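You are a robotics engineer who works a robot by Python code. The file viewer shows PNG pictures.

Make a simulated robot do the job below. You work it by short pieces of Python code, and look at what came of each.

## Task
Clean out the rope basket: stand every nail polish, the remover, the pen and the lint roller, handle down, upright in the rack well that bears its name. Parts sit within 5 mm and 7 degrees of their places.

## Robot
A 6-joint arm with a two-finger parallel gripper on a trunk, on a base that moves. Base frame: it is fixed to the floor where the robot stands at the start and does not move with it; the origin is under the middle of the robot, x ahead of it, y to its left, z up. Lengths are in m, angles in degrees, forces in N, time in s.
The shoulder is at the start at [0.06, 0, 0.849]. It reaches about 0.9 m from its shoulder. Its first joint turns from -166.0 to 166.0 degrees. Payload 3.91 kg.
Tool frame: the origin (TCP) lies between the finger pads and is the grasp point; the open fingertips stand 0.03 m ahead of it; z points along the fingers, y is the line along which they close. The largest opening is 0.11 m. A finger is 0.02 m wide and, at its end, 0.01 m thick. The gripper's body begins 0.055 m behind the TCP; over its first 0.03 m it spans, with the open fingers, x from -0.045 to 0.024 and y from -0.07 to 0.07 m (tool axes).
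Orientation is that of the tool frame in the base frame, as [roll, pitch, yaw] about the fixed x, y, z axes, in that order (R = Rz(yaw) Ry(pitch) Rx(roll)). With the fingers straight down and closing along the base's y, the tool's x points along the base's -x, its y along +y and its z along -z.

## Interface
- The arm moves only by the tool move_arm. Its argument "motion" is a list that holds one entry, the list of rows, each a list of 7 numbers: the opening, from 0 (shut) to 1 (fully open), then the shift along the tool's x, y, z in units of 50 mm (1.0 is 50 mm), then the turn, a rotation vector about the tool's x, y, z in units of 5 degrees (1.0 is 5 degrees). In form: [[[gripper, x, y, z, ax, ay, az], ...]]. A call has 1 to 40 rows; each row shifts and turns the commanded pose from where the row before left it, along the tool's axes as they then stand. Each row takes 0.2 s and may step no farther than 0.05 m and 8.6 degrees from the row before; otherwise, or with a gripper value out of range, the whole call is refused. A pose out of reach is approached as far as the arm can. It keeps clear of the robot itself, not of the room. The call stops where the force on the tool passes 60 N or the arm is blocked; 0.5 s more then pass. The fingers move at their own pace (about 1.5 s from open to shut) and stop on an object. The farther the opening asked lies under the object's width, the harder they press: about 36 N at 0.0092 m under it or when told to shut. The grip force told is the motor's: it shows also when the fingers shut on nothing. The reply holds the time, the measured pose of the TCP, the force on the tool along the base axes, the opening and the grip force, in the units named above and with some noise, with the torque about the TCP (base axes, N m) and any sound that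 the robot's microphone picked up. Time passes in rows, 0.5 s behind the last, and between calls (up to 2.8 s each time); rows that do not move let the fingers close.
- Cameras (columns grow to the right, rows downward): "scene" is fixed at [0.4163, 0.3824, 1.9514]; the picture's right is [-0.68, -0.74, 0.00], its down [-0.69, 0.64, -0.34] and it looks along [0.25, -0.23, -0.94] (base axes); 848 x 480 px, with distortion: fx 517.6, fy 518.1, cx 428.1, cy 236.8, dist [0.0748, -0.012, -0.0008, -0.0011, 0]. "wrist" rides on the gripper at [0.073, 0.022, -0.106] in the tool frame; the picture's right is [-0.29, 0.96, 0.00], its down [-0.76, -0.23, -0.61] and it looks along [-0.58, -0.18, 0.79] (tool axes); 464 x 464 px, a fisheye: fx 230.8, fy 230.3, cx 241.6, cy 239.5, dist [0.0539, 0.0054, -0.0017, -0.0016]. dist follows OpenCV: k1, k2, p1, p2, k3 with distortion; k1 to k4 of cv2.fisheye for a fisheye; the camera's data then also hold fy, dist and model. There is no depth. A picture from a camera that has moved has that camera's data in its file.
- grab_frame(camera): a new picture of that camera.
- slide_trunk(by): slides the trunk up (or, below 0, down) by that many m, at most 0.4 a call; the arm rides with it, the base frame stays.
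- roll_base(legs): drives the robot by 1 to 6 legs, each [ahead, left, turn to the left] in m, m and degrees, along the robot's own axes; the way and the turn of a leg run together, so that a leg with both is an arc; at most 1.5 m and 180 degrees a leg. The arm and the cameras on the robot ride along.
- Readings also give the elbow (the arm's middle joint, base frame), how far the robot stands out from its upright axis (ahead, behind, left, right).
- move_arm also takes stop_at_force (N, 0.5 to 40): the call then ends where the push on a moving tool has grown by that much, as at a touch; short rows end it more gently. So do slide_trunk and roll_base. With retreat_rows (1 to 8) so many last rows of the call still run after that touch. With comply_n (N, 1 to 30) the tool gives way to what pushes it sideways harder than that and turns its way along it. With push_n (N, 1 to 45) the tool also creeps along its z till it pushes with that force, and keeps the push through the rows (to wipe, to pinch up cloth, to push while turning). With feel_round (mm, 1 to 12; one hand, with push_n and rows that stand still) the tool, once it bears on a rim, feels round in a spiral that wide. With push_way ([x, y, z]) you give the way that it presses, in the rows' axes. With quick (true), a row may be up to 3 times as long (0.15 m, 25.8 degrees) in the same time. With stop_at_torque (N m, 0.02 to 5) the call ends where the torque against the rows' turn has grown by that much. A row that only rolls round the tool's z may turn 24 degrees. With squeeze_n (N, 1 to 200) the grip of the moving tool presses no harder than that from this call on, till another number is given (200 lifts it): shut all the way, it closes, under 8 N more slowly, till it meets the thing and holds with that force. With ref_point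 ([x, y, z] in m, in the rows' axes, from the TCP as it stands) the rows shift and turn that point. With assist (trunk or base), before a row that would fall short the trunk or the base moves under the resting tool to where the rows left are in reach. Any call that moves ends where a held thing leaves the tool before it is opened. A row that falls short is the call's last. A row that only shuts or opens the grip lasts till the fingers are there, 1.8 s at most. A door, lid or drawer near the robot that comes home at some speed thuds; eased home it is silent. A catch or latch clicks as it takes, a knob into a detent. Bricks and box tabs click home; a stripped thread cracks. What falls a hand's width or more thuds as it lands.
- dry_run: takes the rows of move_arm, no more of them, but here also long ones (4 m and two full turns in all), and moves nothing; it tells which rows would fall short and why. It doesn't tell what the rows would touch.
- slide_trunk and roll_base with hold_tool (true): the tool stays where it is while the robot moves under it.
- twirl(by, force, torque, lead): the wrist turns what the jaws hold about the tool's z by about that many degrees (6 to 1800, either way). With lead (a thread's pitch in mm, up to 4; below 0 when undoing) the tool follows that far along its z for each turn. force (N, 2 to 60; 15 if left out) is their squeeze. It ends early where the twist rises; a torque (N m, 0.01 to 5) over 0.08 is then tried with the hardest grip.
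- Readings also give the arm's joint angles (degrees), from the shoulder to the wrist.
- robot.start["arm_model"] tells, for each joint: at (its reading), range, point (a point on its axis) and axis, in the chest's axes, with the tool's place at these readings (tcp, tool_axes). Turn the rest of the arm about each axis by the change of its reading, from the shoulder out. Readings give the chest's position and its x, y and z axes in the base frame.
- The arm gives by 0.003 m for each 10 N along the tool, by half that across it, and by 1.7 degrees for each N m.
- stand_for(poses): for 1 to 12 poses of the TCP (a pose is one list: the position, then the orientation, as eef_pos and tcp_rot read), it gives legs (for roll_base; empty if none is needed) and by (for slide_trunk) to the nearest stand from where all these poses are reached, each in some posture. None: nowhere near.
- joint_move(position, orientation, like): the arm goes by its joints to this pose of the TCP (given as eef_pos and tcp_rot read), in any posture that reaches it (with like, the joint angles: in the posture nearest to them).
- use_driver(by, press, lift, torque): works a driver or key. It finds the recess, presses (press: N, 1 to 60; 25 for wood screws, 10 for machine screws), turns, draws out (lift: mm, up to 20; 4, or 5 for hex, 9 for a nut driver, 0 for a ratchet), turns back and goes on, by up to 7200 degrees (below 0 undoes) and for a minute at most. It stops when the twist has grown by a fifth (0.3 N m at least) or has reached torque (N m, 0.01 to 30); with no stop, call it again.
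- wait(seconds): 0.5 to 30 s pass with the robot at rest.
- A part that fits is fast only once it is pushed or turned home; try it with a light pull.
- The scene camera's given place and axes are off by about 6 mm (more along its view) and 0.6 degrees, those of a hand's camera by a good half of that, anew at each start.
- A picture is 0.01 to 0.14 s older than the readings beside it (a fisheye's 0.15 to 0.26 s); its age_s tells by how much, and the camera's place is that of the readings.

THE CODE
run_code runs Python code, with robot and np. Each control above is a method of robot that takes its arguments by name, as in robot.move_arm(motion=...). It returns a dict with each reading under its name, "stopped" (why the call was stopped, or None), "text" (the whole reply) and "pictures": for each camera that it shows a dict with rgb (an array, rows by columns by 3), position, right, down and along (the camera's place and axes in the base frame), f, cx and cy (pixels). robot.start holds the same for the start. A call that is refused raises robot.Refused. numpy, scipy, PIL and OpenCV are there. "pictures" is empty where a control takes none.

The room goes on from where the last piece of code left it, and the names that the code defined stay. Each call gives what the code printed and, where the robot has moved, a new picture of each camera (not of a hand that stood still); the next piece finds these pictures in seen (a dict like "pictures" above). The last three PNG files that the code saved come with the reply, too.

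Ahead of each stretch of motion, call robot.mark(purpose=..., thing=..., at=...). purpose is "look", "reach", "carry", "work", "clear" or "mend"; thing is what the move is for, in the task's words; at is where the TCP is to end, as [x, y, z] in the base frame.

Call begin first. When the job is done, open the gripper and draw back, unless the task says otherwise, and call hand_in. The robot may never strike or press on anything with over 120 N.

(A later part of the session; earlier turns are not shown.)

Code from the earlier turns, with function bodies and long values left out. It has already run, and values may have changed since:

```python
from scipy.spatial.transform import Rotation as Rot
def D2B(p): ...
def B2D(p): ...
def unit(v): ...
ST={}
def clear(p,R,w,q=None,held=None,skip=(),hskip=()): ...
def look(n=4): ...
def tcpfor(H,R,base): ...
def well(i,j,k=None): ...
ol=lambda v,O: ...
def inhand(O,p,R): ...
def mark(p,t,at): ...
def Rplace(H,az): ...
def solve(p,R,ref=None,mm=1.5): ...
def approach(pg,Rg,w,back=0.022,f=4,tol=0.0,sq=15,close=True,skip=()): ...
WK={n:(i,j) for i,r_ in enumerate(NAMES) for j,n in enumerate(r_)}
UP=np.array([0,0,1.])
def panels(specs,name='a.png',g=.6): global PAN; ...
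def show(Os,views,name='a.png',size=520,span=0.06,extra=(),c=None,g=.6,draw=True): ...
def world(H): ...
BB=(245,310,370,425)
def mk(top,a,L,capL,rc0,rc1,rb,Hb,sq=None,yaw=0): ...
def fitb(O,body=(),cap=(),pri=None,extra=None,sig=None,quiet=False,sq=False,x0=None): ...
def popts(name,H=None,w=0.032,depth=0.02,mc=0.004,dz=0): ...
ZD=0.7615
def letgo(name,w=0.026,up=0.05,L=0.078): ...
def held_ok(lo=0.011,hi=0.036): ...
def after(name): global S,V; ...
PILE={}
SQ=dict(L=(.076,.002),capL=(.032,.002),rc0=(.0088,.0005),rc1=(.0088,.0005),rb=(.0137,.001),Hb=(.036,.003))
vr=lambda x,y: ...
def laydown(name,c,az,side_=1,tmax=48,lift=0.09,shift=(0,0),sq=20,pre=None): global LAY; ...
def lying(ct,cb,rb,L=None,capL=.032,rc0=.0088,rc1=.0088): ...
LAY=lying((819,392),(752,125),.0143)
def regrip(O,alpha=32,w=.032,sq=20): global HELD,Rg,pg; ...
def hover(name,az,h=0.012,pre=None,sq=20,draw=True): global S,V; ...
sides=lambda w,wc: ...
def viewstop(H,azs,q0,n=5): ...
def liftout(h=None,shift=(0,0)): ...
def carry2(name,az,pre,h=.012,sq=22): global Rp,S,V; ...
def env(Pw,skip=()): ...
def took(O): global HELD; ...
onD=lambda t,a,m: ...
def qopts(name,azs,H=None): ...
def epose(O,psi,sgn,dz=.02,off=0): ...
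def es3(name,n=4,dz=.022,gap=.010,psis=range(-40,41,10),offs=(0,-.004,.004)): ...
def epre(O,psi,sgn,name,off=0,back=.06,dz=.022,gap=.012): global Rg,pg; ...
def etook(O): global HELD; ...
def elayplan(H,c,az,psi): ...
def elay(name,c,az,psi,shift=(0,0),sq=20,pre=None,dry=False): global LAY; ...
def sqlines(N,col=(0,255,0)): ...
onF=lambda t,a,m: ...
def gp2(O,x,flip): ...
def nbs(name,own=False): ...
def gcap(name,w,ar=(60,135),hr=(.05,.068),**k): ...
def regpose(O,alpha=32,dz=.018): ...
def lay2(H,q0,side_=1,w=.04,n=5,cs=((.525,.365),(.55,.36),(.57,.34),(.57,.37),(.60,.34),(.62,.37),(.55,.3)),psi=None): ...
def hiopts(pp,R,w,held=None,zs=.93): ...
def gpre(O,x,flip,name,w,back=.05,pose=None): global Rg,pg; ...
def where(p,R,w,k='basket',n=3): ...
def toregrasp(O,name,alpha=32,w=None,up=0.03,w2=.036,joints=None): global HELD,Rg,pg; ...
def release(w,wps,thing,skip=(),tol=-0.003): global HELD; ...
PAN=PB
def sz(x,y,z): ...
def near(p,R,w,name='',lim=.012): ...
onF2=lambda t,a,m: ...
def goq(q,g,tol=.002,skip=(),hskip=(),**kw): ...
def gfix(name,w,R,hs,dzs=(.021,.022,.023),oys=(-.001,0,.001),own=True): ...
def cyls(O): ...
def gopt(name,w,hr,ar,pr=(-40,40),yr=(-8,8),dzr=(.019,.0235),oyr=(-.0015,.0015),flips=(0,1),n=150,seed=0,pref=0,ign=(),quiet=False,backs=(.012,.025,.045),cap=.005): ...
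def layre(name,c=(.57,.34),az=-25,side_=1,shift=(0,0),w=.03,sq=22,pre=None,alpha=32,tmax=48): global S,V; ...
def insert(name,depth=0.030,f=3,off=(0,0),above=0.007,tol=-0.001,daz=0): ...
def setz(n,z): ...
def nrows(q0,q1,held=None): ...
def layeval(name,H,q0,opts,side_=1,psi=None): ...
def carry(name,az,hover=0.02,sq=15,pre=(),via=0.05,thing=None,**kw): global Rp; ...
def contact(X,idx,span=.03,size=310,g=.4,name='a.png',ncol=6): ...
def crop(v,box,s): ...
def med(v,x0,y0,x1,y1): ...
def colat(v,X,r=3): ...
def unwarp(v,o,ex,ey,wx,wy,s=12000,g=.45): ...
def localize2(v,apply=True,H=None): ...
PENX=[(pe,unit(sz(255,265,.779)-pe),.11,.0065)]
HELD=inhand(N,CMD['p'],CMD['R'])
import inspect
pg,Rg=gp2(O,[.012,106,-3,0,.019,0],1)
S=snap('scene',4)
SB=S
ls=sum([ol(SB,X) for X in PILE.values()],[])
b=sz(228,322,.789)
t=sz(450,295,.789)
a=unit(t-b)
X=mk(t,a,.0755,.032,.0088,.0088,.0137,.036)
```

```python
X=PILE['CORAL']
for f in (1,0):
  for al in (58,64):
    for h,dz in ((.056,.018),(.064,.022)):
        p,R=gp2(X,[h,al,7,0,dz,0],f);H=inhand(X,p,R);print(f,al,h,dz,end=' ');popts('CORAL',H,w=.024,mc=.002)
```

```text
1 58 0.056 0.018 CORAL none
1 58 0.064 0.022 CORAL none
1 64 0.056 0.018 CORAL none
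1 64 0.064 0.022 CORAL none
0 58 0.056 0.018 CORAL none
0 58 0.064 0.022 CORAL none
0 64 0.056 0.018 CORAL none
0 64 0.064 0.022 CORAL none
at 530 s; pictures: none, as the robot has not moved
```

```python
for ar in ((80,95),(95,115)):
    gcap('CORAL',.03,ar=ar,hr=(.05,.066),dzr=(.016,.022),pr=(-25,25),yr=(-3,3))
```

```text
CORAL f0 h0.060 a91 phi17 yaw-2 dz0.0215 oy-0.0001 -> 5.0 basket body [[-59, 73, 53, -20, 58, 15]] 0.005 basket
CORAL f1 h0.061 a86 phi11 yaw0 dz0.0160 oy0.0000 -> 8.6 basket body [[-57, 70, 59, -15, 49, -167]] 0.009 basket
CORAL f0 h0.065 a97 phi20 yaw-3 dz0.0176 oy-0.0001 -> 5.3 basket body [[-60, 76, 47, -21, 68, 14]] 0.005 basket
CORAL f1 h0.066 a95 phi15 yaw0 dz0.0171 oy-0.0000 -> 5.2 basket cam [[-58, 74, 50, -16, 63, -167]] 0.005 basket
at 530 s; pictures: none, as the robot has not moved
```

```python
X=PILE['CORAL'];qn=np.array(ST['q']) if 'q' in ST else None;print(qn)
for f,x,sd in ((0,[.058,88,14,0,.02,0],-1),(1,[.058,84,10,0,.018,0],1)):
    p,R=gp2(X,x,f);H=inhand(X,p,R);q0=solve(p+UP*.12,R);print('flip',f,np.round(q0),'from here rows',nrows(qn,q0))
    layeval('CORAL',H,q0,[((.57,.34),-25,1,32),((.6,.36),0,1,32),((.6,.33),-155,1,32),((.6,.34),160,1,32),((.62,.36),-60,1,32)],side_=sd)
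```

```text
[ 12.2  59.4  80.3 -31.9  61.1 140. ]
  transit short by -0.01269709617085782
flip 0 [-58.  59.  58. -16.  63.  11.] from here rows 25
(0.57, 0.34) -25 f 1 rows 15 25 regrip clear 0.040 card arm [(15, -70, 4, 115), (16, -80, 5, 119), (19, 80, 5, -129), (20, -150, 4, 153), (24, 140, 5, -161)]
(0.6, 0.36) 0 f 1 rows 17 25 regrip clear 0.033 sweater body [(16, -70, 4, 115), (17, -80, 5, 119), (18, 80, 5, -129), (22, -150, 4, 153), (22, 140, 5, -161)]
  transit short by -0.002894350502388246
(0.6, 0.33) -155 f 1 rows 10 25 regrip clear -0.032 chest wrist [(29, 140, 5, -161), (30, 80, 5, -129), (33, -70, 4, 115), (34, -80, 5, 119), (40, -150, 4, 153)]
(0.6, 0.34) 160 f 1 rows 13 25 regrip clear 0.026 basket body [(20, 140, 5, -161), (21, 80, 5, -129), (29, -70, 4, 115), (30, -80, 5, 119), (37, -150, 4, 153)]
  transit short by -0.016257764119975725
(0.62, 0.36) -60 f 1 rows 14 25 regrip clear -0.008 card arm [(15, -80, 5, 119), (15, -70, 4, 115), (18, -150, 4, 153), (22, 80, 5, -129), (27, 140, 5, -161)]
Traceback (most recent call last):
  File "code269", line 3, in <module>
    p,R=gp2(X,x,f);H=inhand(X,p,R);q0=solve(p+UP*.12,R);print('flip',f,np.round(q0),'from here rows',nrows(qn,q0))
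                                      ~~~~~^^^^^^^^^^^^
  File "code49", line 5, in solve
    if not s: raise ValueError('no ik %s'%ik(p,R))
              ^^^^^^^^^^^^^^^^^^^^^^^^^^^^^^^^^^^^
ValueError: no ik [array([ -56.3993,   56.2436,   62.4572,  -12.3535,   56.2349, -171.5934]), array([-56.3993,  56.2436,  62.4572, 167.6465, -56.2349,   8.4066])]
at 530 s; pictures: none, as the robot has not moved
```

```python
r=letgo('CHERRY',w=.024,L=.0765)
O=PILE['CORAL'];xH=[.058,88,14,0,.02,0]
r=gpre(O,xH,0,'CORAL nail polish',.032,back=.045)
V=look(5);show([O],[V,SB],size=750)
```

```text
rows 5 clear 0.0078 rack finger row 1
t532 D[ 0.7662 -0.0468  0.9226] err[0.4 0.2 1.4] w0.0238 gf0 F[-0.3, -0.9, -0.2] T[-0.02, -0.03, 0.0] q[ 11  52  80 -29  69 136]
  via [0.5991 0.5866 0.93  ] (0.03068527139719231, 'basket', 'finger')
  rows 28 clear 0.0207 IRIS finger row 4 jmargin 37
t538 D[0.5994 0.5875 0.8544] err[0.4 0.8 2.4] w0.0318 gf0 F[0.2, -0.2, 0.2] T[0.0, 0.01, -0.01] q[-59  66  58 -17  57  14]
at 538 s; pictures: scene, wrist, a.png
```

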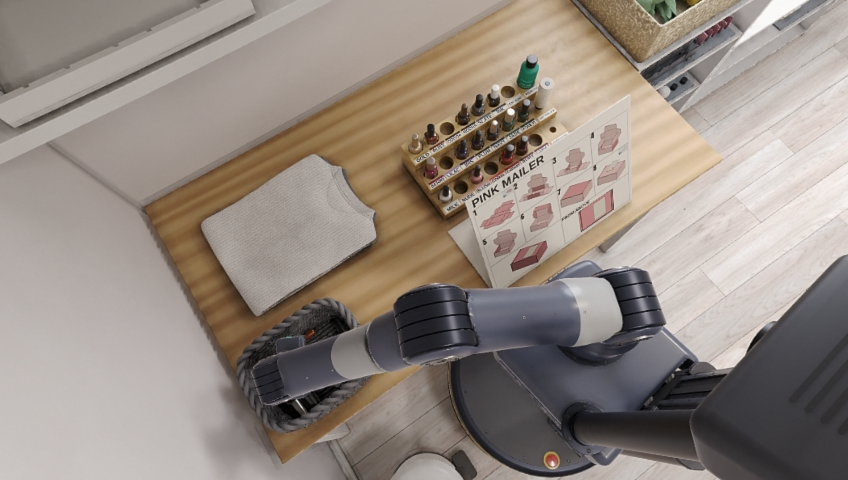

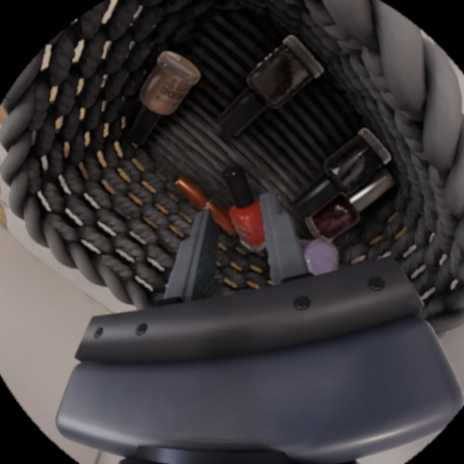

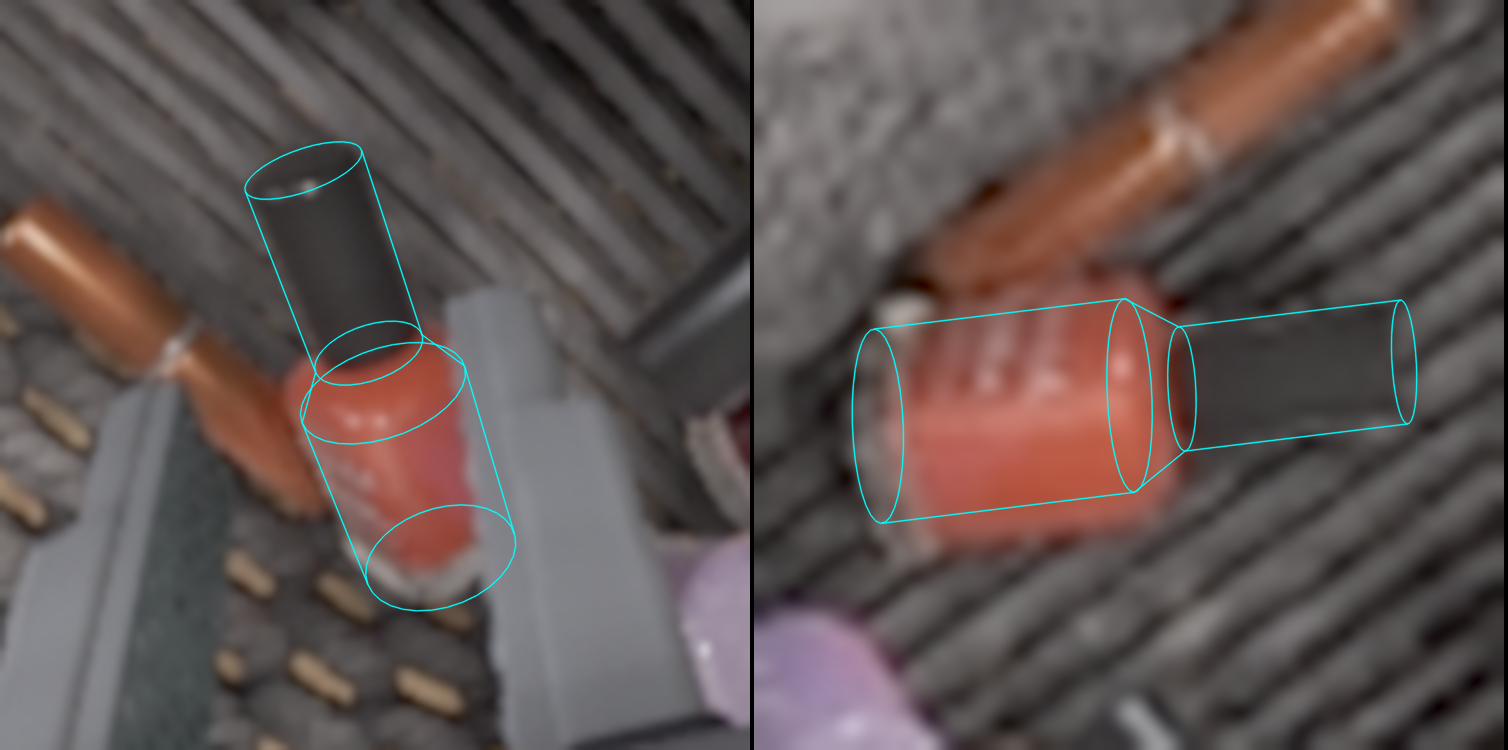

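```python
O=fitb(O,body=[(285,390),(315,480),(348,555),(400,598),(455,598),(440,325),(870,310),(1000,285),(1120,270),(930,555),(1050,545),(1150,528),(853,420)],cap=[(248,200),(280,280),(312,355),(362,152),(392,240),(420,325),(300,147),(265,168),(1250,318),(1380,303),(1250,447),(1380,432),(1415,360)],pri=SQ,sq=True,x0=O['sq'],sig=(.004,.1))
PILE['CORAL']=O;print(B2D(O['sq']+D2B([0,0,0])),np.round(Rg.T@O['sq'],2));show([O],[V,SB],size=750,extra=sqlines(O))
```

```text
top [0.6059 0.5659 0.789 ] base [0.6405 0.6324 0.7852] +- [0.7 0.6 1.3] az/el [-117.    3.] {'L': np.float64(75.1), 'capL': np.float64(30.8), 'rc0': np.float64(8.9), 'rc1': np.float64(8.9), 'rb': np.float64(14.5), 'Hb': np.float64(37.3)} res [-0.6 -0.4  0.   0.2 -0.7  0.4  1.8  0.2 -0.  -0.4  0.8  0.8 -0.6 -0.1  0.4  0.4  0.  -0.5 -0.5  0.3 -0.4  0.2 -0.3  0.3  0.8 -0.3]
[-0.6464  0.3337  0.6862] [-0.02  0.54 -0.84]
at 538 s; pictures: a.png
```

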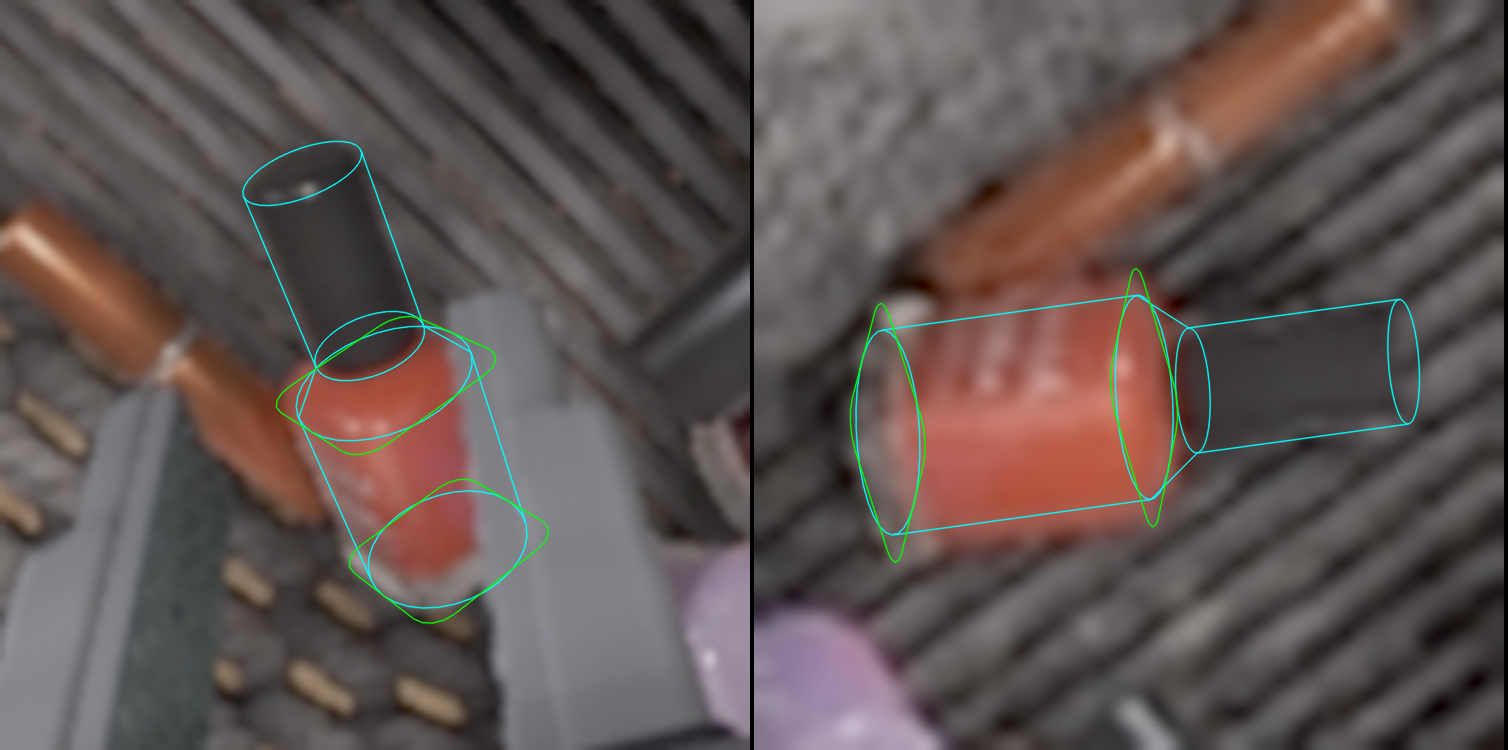

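```python
pg,Rg=gp2(O,[.058,88,16,0,.02,0],0);near(pg,Rg,.032,'CORAL');mark('reach','CORAL nail polish',pg)
r=approach(pg,Rg,.032,sq=25);print(took(O));V=look(4);show([world(HELD)],[V],size=700)
```

```text
desk 0.0109 finger [-0.005  0.021  0.025  0.005] [0.5992 0.5938 0.7774]
   basket 0.0024 body [-0.037 -0.047 -0.063  0.008] [0.6511 0.6052 0.8802]
   n_pen 0.0113 finger [-0.005 -0.021  0.025  0.005] [0.6353 0.5757 0.789 ]
  rows 9 clear 0.0024 basket body row 9 jmargin 46
t541 D[0.6095 0.5825 0.8071] err[ 0.3 -1.3 -0.2] w0.0318 gf0 F[-0.1, -0.1, -0.3] T[0.02, -0.02, 0.01] q[-58  72  54 -19  57  14]
  left to go -0.0002
t542 D[0.6087 0.5838 0.8083] err[-0.4  0.5  1. ] w0.0172 gf21 F[0.0, 0.1, 0.7] T[-0.03, -0.01, -0.03] q[-58  72  54 -19  58  14] mean force: [-0.11, 0.12, -0.02]
True
at 542 s; pictures: scene, wrist, a.png
```

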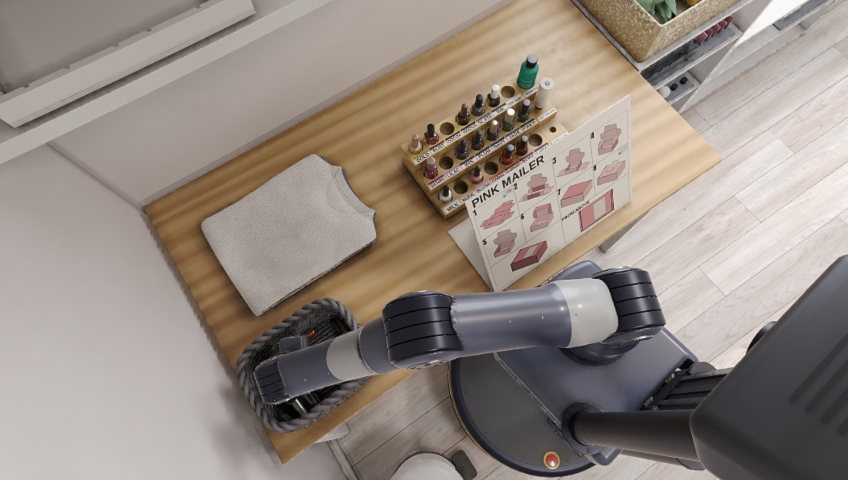

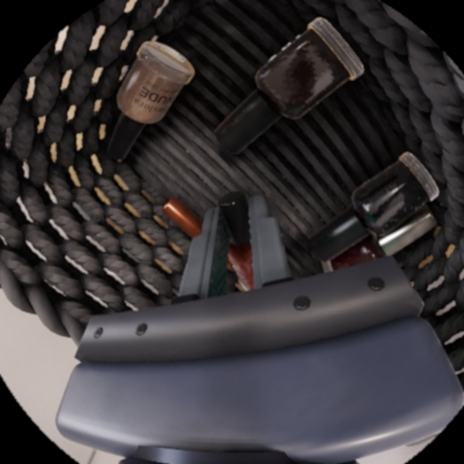

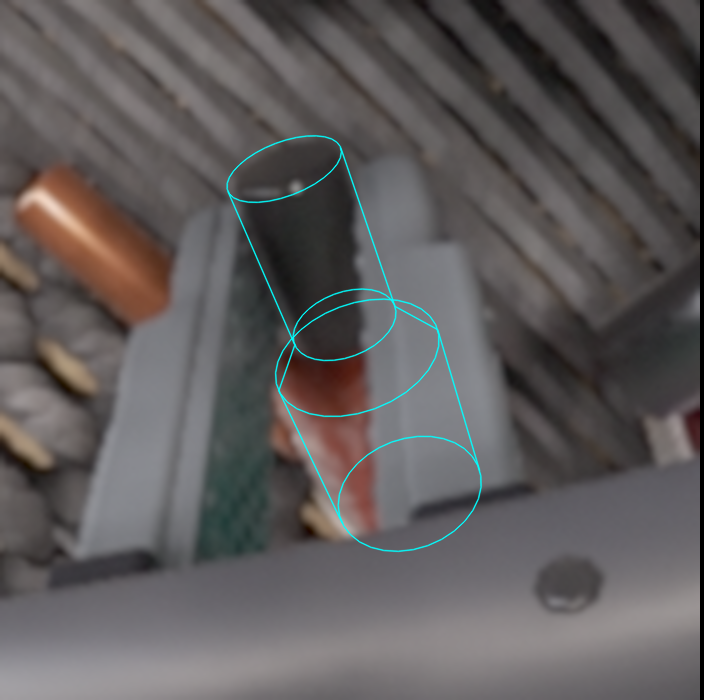

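```python
PILE.pop('CORAL');VC=V
r=layre('CORAL nail polish',side_=-1,shift=(-.02,-.008),w=.044,sq=25)
```

```text
rows 21 clear 0.0184 desk held row 21 jmargin 46
t546 D[0.5739 0.3402 0.8144] err[1.5 1.2 0.2] w0.0172 gf21 F[0.8, -0.2, 0.1] T[-0.03, -0.02, -0.02] q[ -38   51  106    4   24 -112]
  rows 7 clear 0.0006 desk finger row 7 jmargin 46
t548 D[0.5738 0.3383 0.7986] err[  0.6  -1.  -15.7] w0.0172 gf21 F[0.5, -0.2, 0.2] T[-0.03, -0.03, 0.0] q[ -38   54  105    4   22 -112] STOP: stopped in row 6: the force on the tool changed by as much as was asked; the commanded pose now lies on the row's line, as far along as the tool got
  above plan by 0.0024
  by joints
  rows 27 clear 0.0085 desk finger row 1
t554 D[0.6093 0.3237 0.821 ] err[ 1.6  1.1 -0.7] w0.0363 gf0 F[1.3, 0.2, -0.2] T[-0.01, 0.0, 0.01] q[-14  71  79  39  80  22]
at 554 s; pictures: scene, wrist, a.png
```

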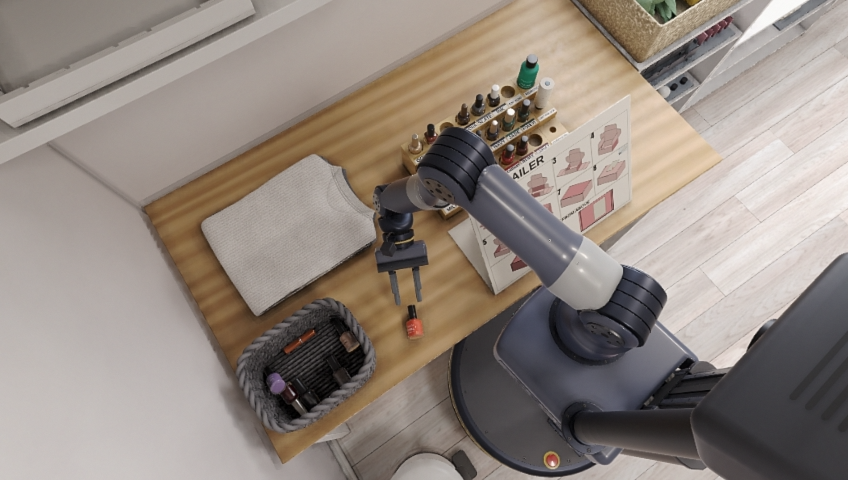

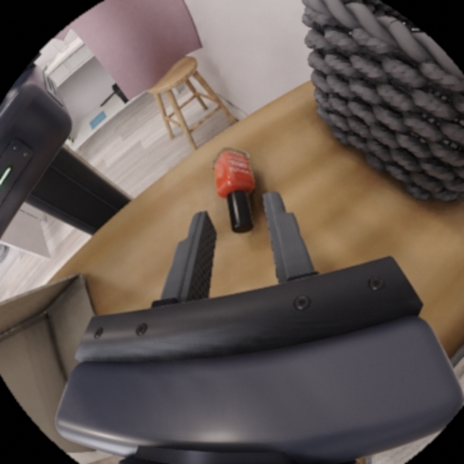

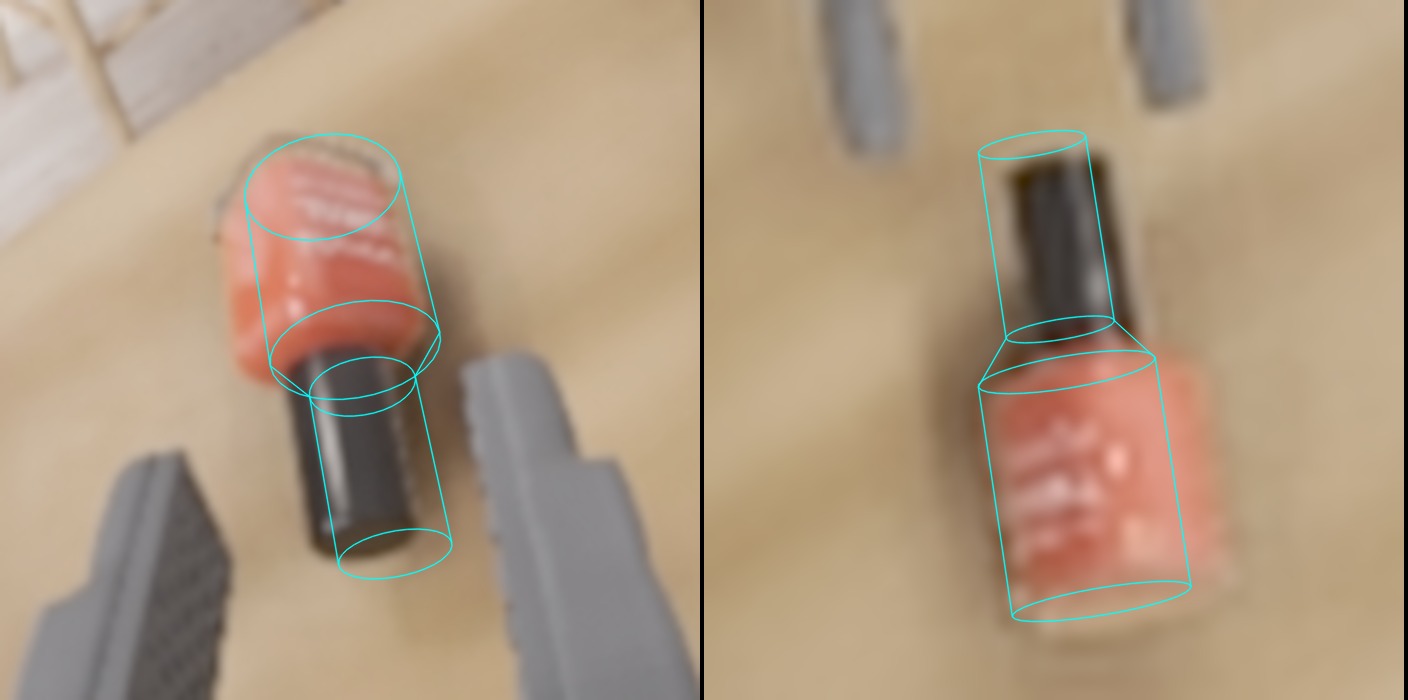

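```python
X=dict(LAY);x0=Rot.from_rotvec(X['a']*np.radians(40)).apply(UP)
O=fitb(X,body=[(215,220),(226,300),(238,365),(400,185),(425,300),(285,137),(985,420),(1000,560),(1212,370),(1235,560),(1110,632)],cap=[(290,410),(306,520),(398,380),(416,500),(360,560),(325,552),(402,542),(1007,185),(1025,300),(1108,165),(1128,290),(1058,158)],pri=SQ,sq=True,x0=x0,extra=lambda t,a,m:np.array([(t[2]-a[2]*(m['L']-.018)-ZD-.0155)/.0015,a[2]/.02]))
show([O],[V,S],size=700,span=.06,extra=sqlines(O))
```

```text
top [0.5817 0.3304 0.7761] base [0.5152 0.3616 0.7749] +- [0.7 0.6 1.5] az/el [-25.   1.] {'L': np.float64(73.4), 'capL': np.float64(32.0), 'rc0': np.float64(8.9), 'rc1': np.float64(8.7), 'rb': np.float64(13.9), 'Hb': np.float64(36.7)} res [-0.1 -0.4 -0.8 -0.1 -0.9 -2.6  0.3  1.4  2.9  1.4  0.5  0.   0.6  1.3 -0.3  0.9 -0.3 -0.8 -0.  -0.3 -0.6 -0.7 -0.2]
at 554 s; pictures: a.png
```

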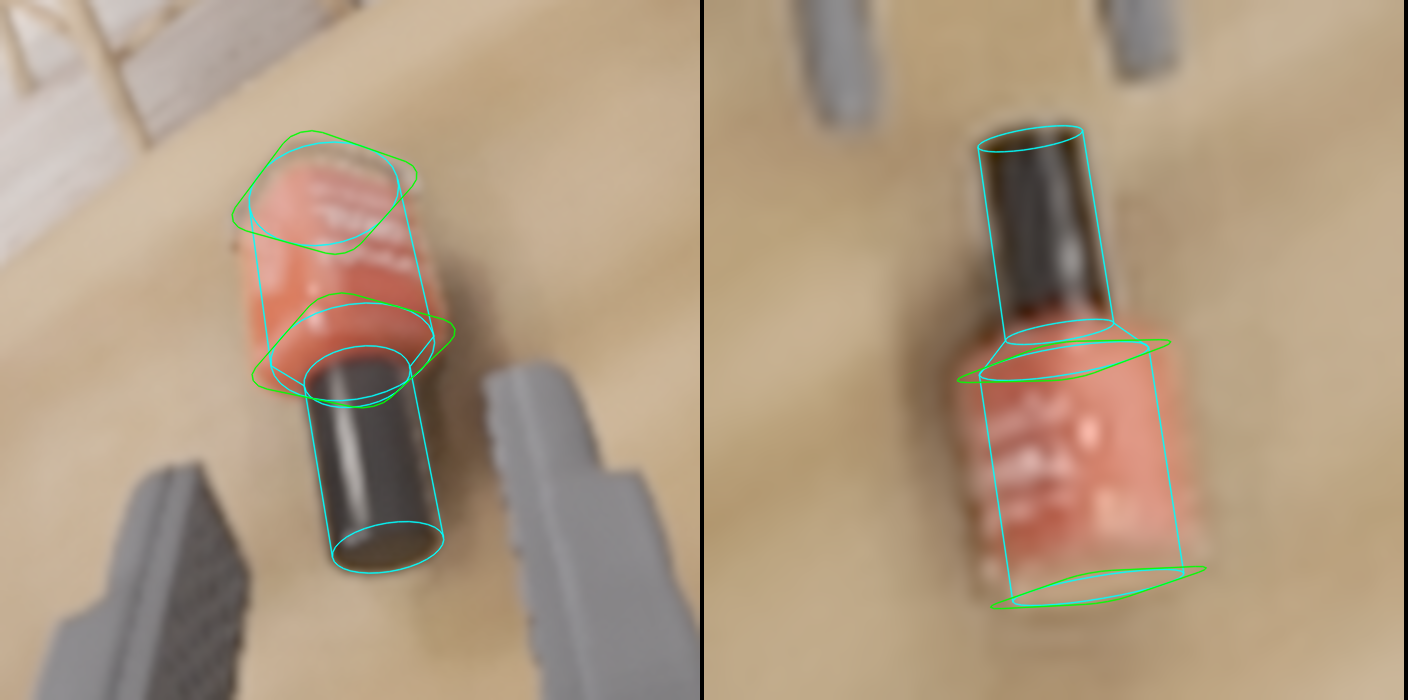

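```python
top=O['b']+O['a']*O['L'];O=mk(top,O['a'],.0745,.032,.0088,.0088,.0150,.037)
r=regrip(O);print(held_ok());popts('CORAL',w=.024,mc=.003);qopts('CORAL',list(range(-160,-60,10))+[80,140])
```

```text
rows 7 clear 0.0038 desk finger row 7 jmargin 35
t557 D[0.5788 0.3312 0.7885] err[-0.4 -0.4  0.4] w0.0317 gf0 F[0.3, 0.8, 0.5] T[-0.02, 0.0, -0.01] q[-17  74  82  42  74  19]
t558 D[0.5791 0.331  0.7886] err[ 0.  -0.5  0.4] w0.0172 gf17 F[-0.3, -0.1, -0.2] T[0.0, -0.03, -0.03] q[-17  74  82  42  74  19] mean force: [0.0, 0.04, 0.29]
True
CORAL -150:4(BLUSH-finger)/v26 -110:3(rack-finger)/v3 -100:3(rack-finger)/v-1 -90:4(rack-finger)/v-6 -80:4(rack-finger)/v-5 -70:4(BLUSH-finger)/v-9 80:4(rack-finger)/v49 90:4(rack-finger)/v56 100:3(rack-finger)/v61 110:3(CHERRY-finger)/v65
-160 [ 13.  65.  68. -13.  77. 161.] m11 -0.0044 MOCHA cam 0.0157 BLUSH finger
-150 [ 11.  64.  70. -17.  74. 156.] m16 0.0024 BLUSH finger 0.0168 BLUSH finger
-140 [ 10.  63.  73. -22.  70. 151.] m21 -0.0137 RUST cam 0.0185 BLUSH finger
-130 [  8.  61.  77. -26.  66. 146.] m26 -0.0143 RUST cam 0.0199 RUST cam
-120 [  7.  60.  81. -31.  61. 142.] m30 0.0023 BLUSH finger 0.0223 PLUM finger
-110 [  5.  58.  85. -36.  56. 138.] m34 0.0016 rack finger 0.0240 PLUM finger
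-100 [  5.  56.  89. -41.  51. 135.] m37 0.0013 rack finger 0.0265 PLUM finger
-90 [  4.  55.  94. -48.  45. 133.] m39 0.0016 rack finger 0.0269 PLUM finger
-80 [  4.  53.  98. -56.  39. 131.] m41 0.0024 rack finger 0.0250 card body
-70 [  5.  52. 102. -65.  34. 132.] m40 0.0038 rack finger 0.0118 card wrist
80 [  35.   57.   88.   39.   53. -136.] m36 0.0024 rack finger 0.0208 card cam
140 [  26.   65.   67.   12.   78. -163.] m9 0.0003 CHERRY finger 0.0174 CHERRY finger
at 558 s; pictures: scene, wrist
```

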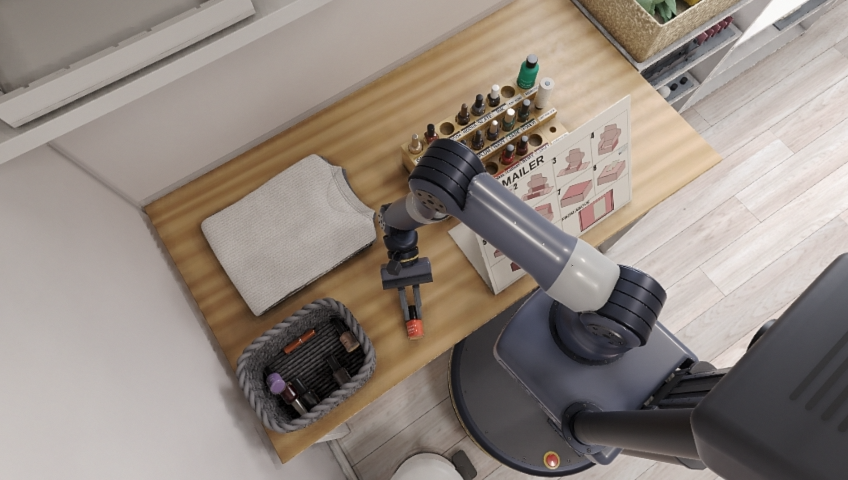

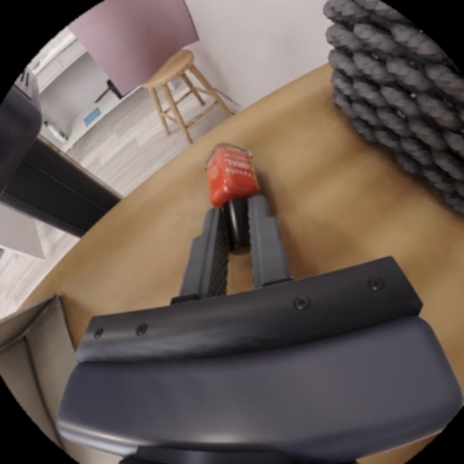

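```python
for az in (-118,-112,-85,-78,80):
    R=Rplace(HELD,az);p=tcpfor(HELD,R,well(*WK['CORAL'])-[0,0,.02]);print(az,'%.4f %s %s'%clear(p,R,.022,solve(p,R),None,('rack','BLUSH','CHERRY')));near(p,R,.022,'',lim=.016)
```

```text
-118 0.0049 IRIS body
   rack 0.0048 finger [0.005 0.016 0.025 0.005] [ 0.7693 -0.027   0.8225]
   IRIS 0.0049 body [ 0.016  0.031 -0.063  0.008] [0.8091 0.0151 0.8914]
   GOLD 0.0139 cam [ 0.08   0.024 -0.115  0.022] [0.841  0.0908 0.9018]
   RUST 0.0127 cam [ 0.08   0.024 -0.115  0.022] [0.841  0.0908 0.9018]
   BLUSH 0.0031 finger [ 0.005 -0.017 -0.015  0.006] [0.7501 0.0072 0.8565]
   BERRY 0.0119 cam [ 0.08   0.024 -0.115  0.022] [0.841  0.0908 0.9018]
   CHERRY 0.0147 finger [-0.005  0.016  0.025  0.005] [ 0.7653 -0.0345  0.8278]
-112 0.0049 BERRY cam
   rack 0.0044 finger [0.005 0.016 0.025 0.005] [ 0.7697 -0.0253  0.8225]
   IRIS 0.0049 body [ 0.016  0.047 -0.063  0.008] [0.8194 0.0148 0.8914]
   BLUSH 0.0040 finger [ 0.005 -0.017 -0.015  0.006] [0.747  0.0066 0.8565]
   BERRY 0.0049 cam [ 0.08   0.024 -0.115  0.022] [0.8287 0.0993 0.9018]
-85 0.0132 IRIS body
   rack 0.0049 finger [0.005 0.016 0.025 0.005] [ 0.7693 -0.0177  0.8225]
   IRIS 0.0132 body [ 0.016  0.047 -0.063  0.008] [0.7953 0.0406 0.8914]
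   BLUSH 0.0093 finger [ 0.005  0.017 -0.015  0.006] [0.7684 0.0034 0.8565]
-78 0.0178 card body
   rack 0.0055 finger [0.005 0.016 0.025 0.005] [ 0.7686 -0.0158  0.8225]
   BLUSH 0.0066 finger [ 0.005  0.017 -0.015  0.006] [0.7652 0.005  0.8565]
80 0.0153 card cam
   card 0.0153 cam [ 0.08   0.024 -0.115  0.022] [ 0.7055 -0.1571  0.9018]
   rack 0.0053 finger [ 0.005 -0.016  0.025  0.005] [ 0.7688 -0.0285  0.8225]
   CHERRY 0.0065 finger [ 0.005 -0.017 -0.015  0.006] [ 0.7661 -0.0495  0.8565]
at 558 s; pictures: none, as the robot has not moved
```

```python
r=hover('CORAL',-82)
```

```text
transit short by -0.004795272630178803
  rows 21 clear 0.0104 card held row 12 jmargin 36
t562 D[ 0.7532 -0.0096  0.8778] err[ 1.3  0.4 -0.6] w0.0169 gf17 F[-0.5, 0.4, -0.5] T[0.01, 0.02, -0.01] q[  4  49  98 -51  43 127]
  localize: only 1 wells
at 562 s; pictures: scene, wrist, a.png
```

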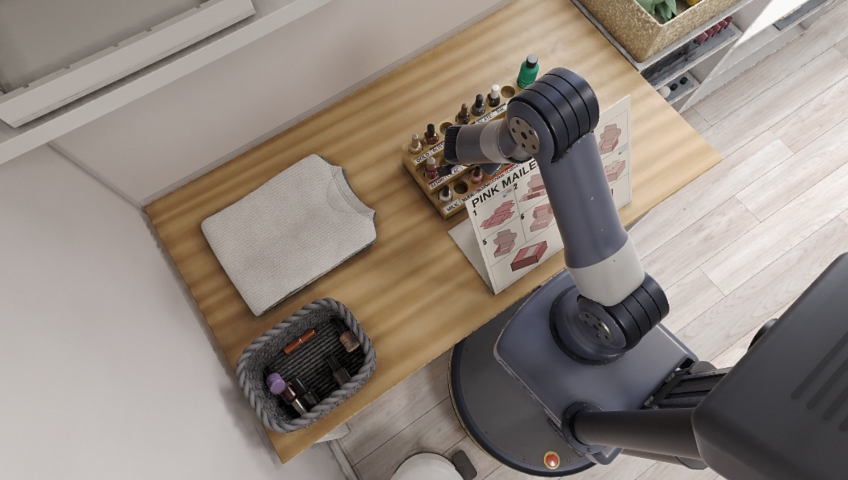

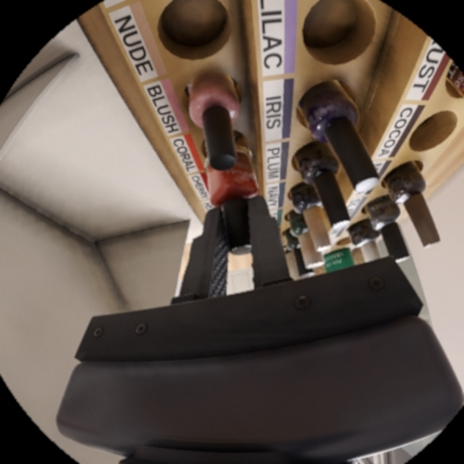

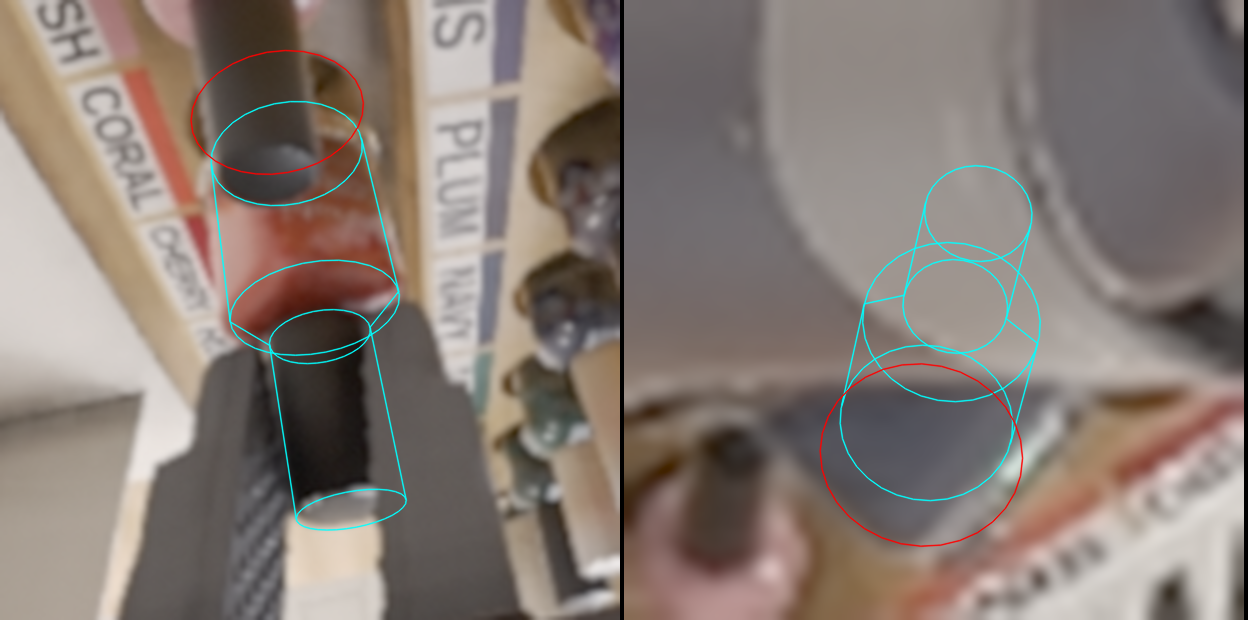

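```python
d=insert('CORAL',tol=-.004,depth=.027);after('CORAL');SB=S;PB=[PAN[0]]
```

```text
rows 10 clear 0.0039 BLUSH finger row 10 jmargin 39
t565 D[ 0.7535 -0.0107  0.8457] err[  1.1  -0.8 -32.5] w0.0169 gf18 F[1.0, 0.0, -0.6] T[-0.01, -0.03, 0.03] q[  4  54  97 -54  41 131] STOP: stopped in row 9: the force on the tool changed by as much as was asked; the commanded pose now lies on the row's line, as far along as the tool got
  base rel. well [ 0.0013 -0.0004 -0.0207]
at 565 s; pictures: scene, wrist, a.png
```

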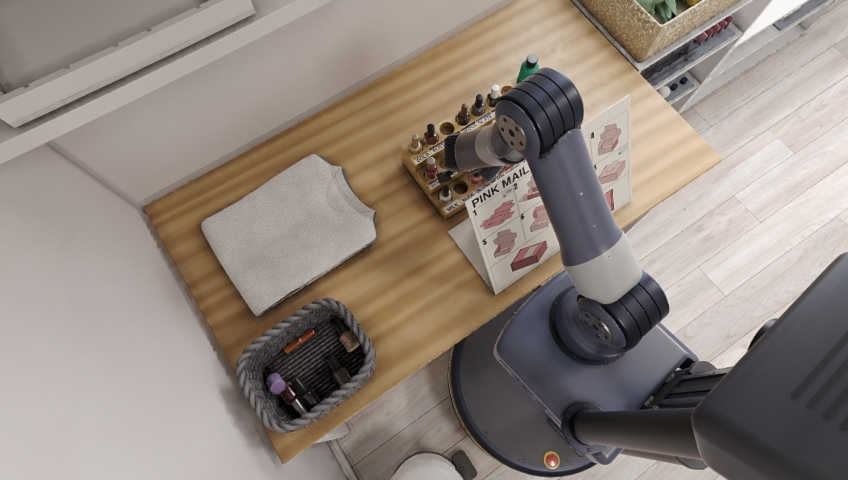

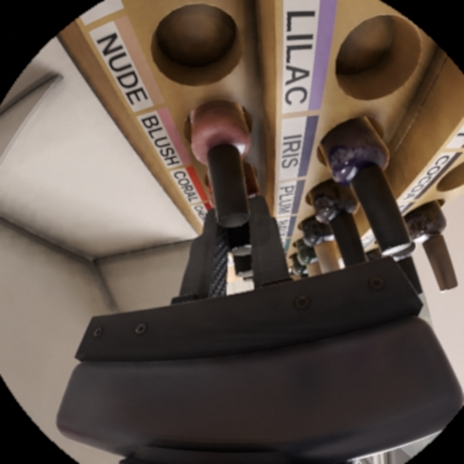

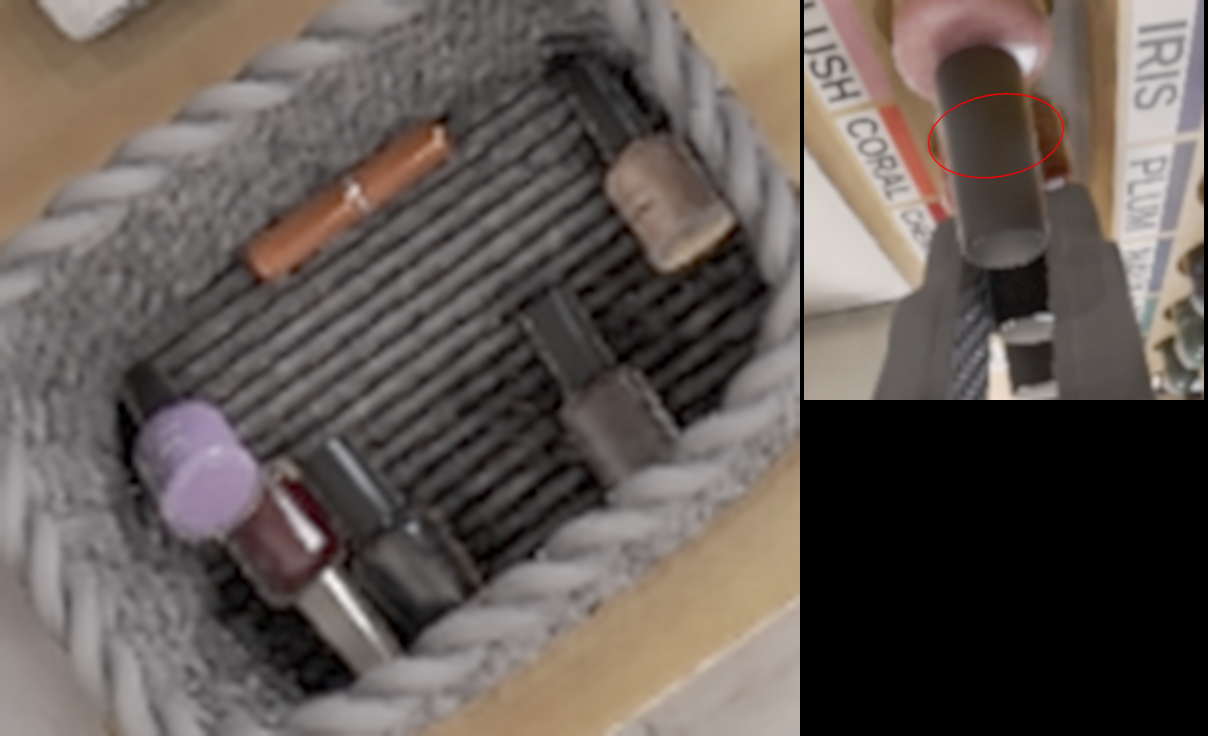

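```python
p1=sz(448,133,.779);p2=sz(255,266,.779);print(B2D(p1),B2D(p2),np.linalg.norm(p2-p1),B2D(sz(355,196,.779)))
PENX[:]=[(p1,unit(p2-p1),np.linalg.norm(p2-p1),.0068)]
gopt('LILAC',.04,(.008,.028),(70,170),pr=(-60,60));
gopt('TOP COAT',.038,(.012,.032),(60,120),pr=(-45,45),dzr=(.018,.027));
gcap('TOP COAT',.028,ar=(55,110),pr=(-45,45),dzr=(.016,.024));
gcap('COCOA',.028,ar=(45,110),pr=(-45,45),dzr=(.016,.024));
```

```text
[0.6565 0.5399 0.779 ] [0.6546 0.6169 0.779 ] 0.07709459883938694 [0.6559 0.5772 0.779 ]
LILAC f0 h0.008 a131 phi51 yaw8 dz0.0235 oy0.0002 -> -0.3 basket finger [[-53, 64, 76, 79, 13, -164]] -0.000 basket
LILAC f1 h0.008 a122 phi54 yaw4 dz0.0235 oy0.0000 -> 0.0 n_GARNET finger [[-49, 66, 75, 86, 24, 4]] 0.000 n_GARNET
TOP COAT f0 h0.028 a85 phi30 yaw7 dz0.0228 oy-0.0012 -> -2.3 basket body [[-52, 66, 75, 54, 28, -168]] -0.002 basket
TOP COAT f1 h0.025 a86 phi37 yaw0 dz0.0270 oy0.0000 -> 5.1 n_GARNET finger [[-51, 66, 80, 77, 26, -19]] 0.005 n_GARNET
TOP COAT f0 h0.055 a98 phi45 yaw-3 dz0.0240 oy0.0001 -> -5.0 basket cam [[-51, 67, 85, 125, 24, 112]] -0.005 basket
TOP COAT f1 h0.051 a79 phi45 yaw-1 dz0.0240 oy-0.0004 -> -5.0 n_GARNET finger [[-45, 71, 74, 80, 39, -28]] -0.005 n_GARNET
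COCOA f0 h0.064 a93 phi1 yaw-0 dz0.0160 oy0.0000 -> 7.2 basket body [[-55, 65, 72, -3, 41, -115]] 0.007 basket
COCOA f1 h0.063 a84 phi-5 yaw-0 dz0.0160 oy-0.0000 -> 6.8 basket cam [[-53, 69, 62, 4, 56, 59]] 0.007 basket
at 565 s; pictures: none, as the robot has not moved
```

```python
X=PILE['COCOA']
for ar in ((50,60),(60,70),(70,80)):
    res=gcap('COCOA',.026,ar=ar,pr=(-45,45),dzr=(.014,.024),yr=(-10,10))
    for x,f in res:
        p,R=gp2(X,x,f);H=inhand(X,p,R);print('   f',f,end=' ');popts('COCOA',H,w=.024,mc=.002)
```

```text
COCOA f0 h0.057 a60 phi-1 yaw-6 dz0.0240 oy0.0001 -> -0.3 basket cam [[-45, 76, 51, 24, 75, -143]] -0.000 basket
COCOA f1 h0.050 a60 phi-5 yaw-1 dz0.0145 oy-0.0001 -> -5.0 basket body [[-47, 77, 50, 22, 76, 45]] -0.005 basket
   f 0 COCOA 34:2(MOCHA-finger)/v44
   f 1 COCOA 29:3(MOCHA-finger)/v19
COCOA f0 h0.068 a65 phi-1 yaw-2 dz0.0234 oy-0.0009 -> 5.1 basket body [[-46, 74, 53, 21, 70, -138]] 0.005 basket
COCOA f1 h0.057 a69 phi-7 yaw-0 dz0.0151 oy-0.0000 -> 5.1 own finger [[-49, 75, 52, 14, 71, 52]] 0.005 own
   f 0 COCOA none
   f 1 COCOA none
COCOA f0 h0.068 a70 phi-3 yaw-10 dz0.0240 oy0.0003 -> -0.8 basket cam [[-47, 72, 55, 16, 68, -142]] -0.001 basket
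COCOA f1 h0.057 a73 phi2 yaw0 dz0.0140 oy0.0000 -> 5.7 own finger [[-49, 70, 63, 18, 57, 45]] 0.006 own
   f 0 COCOA none
   f 1 COCOA none
at 565 s; pictures: none, as the robot has not moved
```

```python
def azscan(name,H,azs,w=.023,depth=.02,top=6):
    o=[]
    for az in azs:
        R=Rplace(H,az);p=tcpfor(H,R,well(*WK[name])-[0,0,depth])
        try: q=solve(p,R);q2=solve(p+UP*.04,R,q)
        except ValueError: continue
        c=min(clear(p,R,w,q),clear(p+UP*.04,R,w,q2));o.append((round(c[0]*1e3,1),az,c[1],c[2],int(q[4]),int(q[5])))
    return sorted(o,reverse=True)[:top]
for al in (58,61,64):
  res=gcap('COCOA',.026,ar=(al-.1,al),hr=(.058,.068),pr=(-20,20),dzr=(.018,.024),yr=(-3,3),flips=(0,),cap=.008)
  for x,f in res:
    p,R=gp2(X,x,f);H=inhand(X,p,R);print(azscan('COCOA',H,range(-180,180,4)))
```

```text
COCOA f0 h0.058 a58 phi0 yaw-0 dz0.0240 oy0.0000 -> -5.9 basket flange [[-44, 76, 51, 26, 76, -139]] -0.006 basket
[(3.6, -32, 'RUST', 'finger', 41, -24), (3.4, 32, 'MOCHA', 'finger', 44, 32), (1.9, -28, 'card', 'arm', 39, -21), (1.9, -36, 'RUST', 'finger', 42, -28), (1.6, 36, 'MOCHA', 'finger', 46, 35), (0.5, 28, 'card', 'arm', 43, 29)]
COCOA f0 h0.059 a61 phi-2 yaw-1 dz0.0240 oy-0.0008 -> 0.6 basket cam [[-45, 75, 51, 23, 74, -138]] 0.001 basket
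[(2.8, -32, 'RUST', 'finger', 44, -22), (2.4, 36, 'MOCHA', 'finger', 49, 30), (1.2, -36, 'RUST', 'finger', 46, -26), (0.8, 32, 'card', 'arm', 48, 28), (0.3, 40, 'MOCHA', 'finger', 51, 33), (-1.0, -40, 'RUST', 'finger', 47, -29)]
COCOA f0 h0.066 a64 phi-1 yaw-0 dz0.0240 oy0.0001 -> 4.3 basket cam [[-45, 74, 53, 21, 71, -137]] 0.004 basket
[(2.1, -36, 'RUST', 'finger', 49, -23), (1.7, 36, 'MOCHA', 'finger', 52, 29), (-0.1, -40, 'RUST', 'finger', 50, -26), (-0.5, 40, 'MOCHA', 'finger', 54, 32), (-2.1, -44, 'RUST', 'finger', 52, -29), (-2.5, 44, 'MOCHA', 'finger', 57, 34)]
at 565 s; pictures: none, as the robot has not moved
```

```python
O=PILE['COCOA'];res=gcap('COCOA',.028,ar=(72,80),hr=(.055,.063),pr=(-10,10),dzr=(.017,.02),yr=(-1,1),flips=(1,),cap=.007);xH=res[0][0]
p,R=gp2(O,xH,1);H=inhand(O,p,R);layeval('COCOA',H,solve(p+UP*.12,R),[((.57,.34),-25,1,32),((.6,.35),-10,1,32)])
r=letgo('CORAL',w=.0225,L=.0745)
r=gpre(O,xH,1,'COCOA nail polish',.03,back=.045)
V=look(5);show([O],[V,SB],size=750)
```

```text
COCOA f1 h0.061 a75 phi-4 yaw-0 dz0.0170 oy0.0000 -> 8.6 desk finger [[-50, 71, 58, 12, 63, 52]] 0.009 desk
(0.57, 0.34) -25 f 1 rows 10 8 regrip clear 0.040 card arm [(14, -30, 5, 61), (14, -20, 6, 43), (14, -10, 6, 16), (14, 0, 6, -14), (15, -80, 8, 104)]
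(0.6, 0.35) -10 f 1 rows 10 8 regrip clear 0.028 sweater body [(14, -30, 5, 61), (14, -20, 6, 43), (14, -10, 6, 16), (14, 0, 6, -14), (15, 10, 6, -41)]
  rows 5 clear 0.0038 rack finger row 1
t566 D[0.7504 0.0033 0.9165] err[-1.2  1.1 -0.4] w0.0227 gf0 F[1.2, 0.3, 0.5] T[-0.05, -0.01, 0.0] q[  2  43  98 -46  47 122]
  via [0.5879 0.5459 0.93  ] (0.023647340126942827, 'basket', 'body')
  rows 19 clear 0.0155 basket body row 19 jmargin 41
t571 D[0.5871 0.5473 0.8449] err[-0.6  1.5 -0.4] w0.0302 gf0 F[0.3, -0.5, 0.2] T[0.02, -0.01, -0.04] q[-50  67  57  11  68  53]
at 571 s; pictures: scene, wrist, a.png
```

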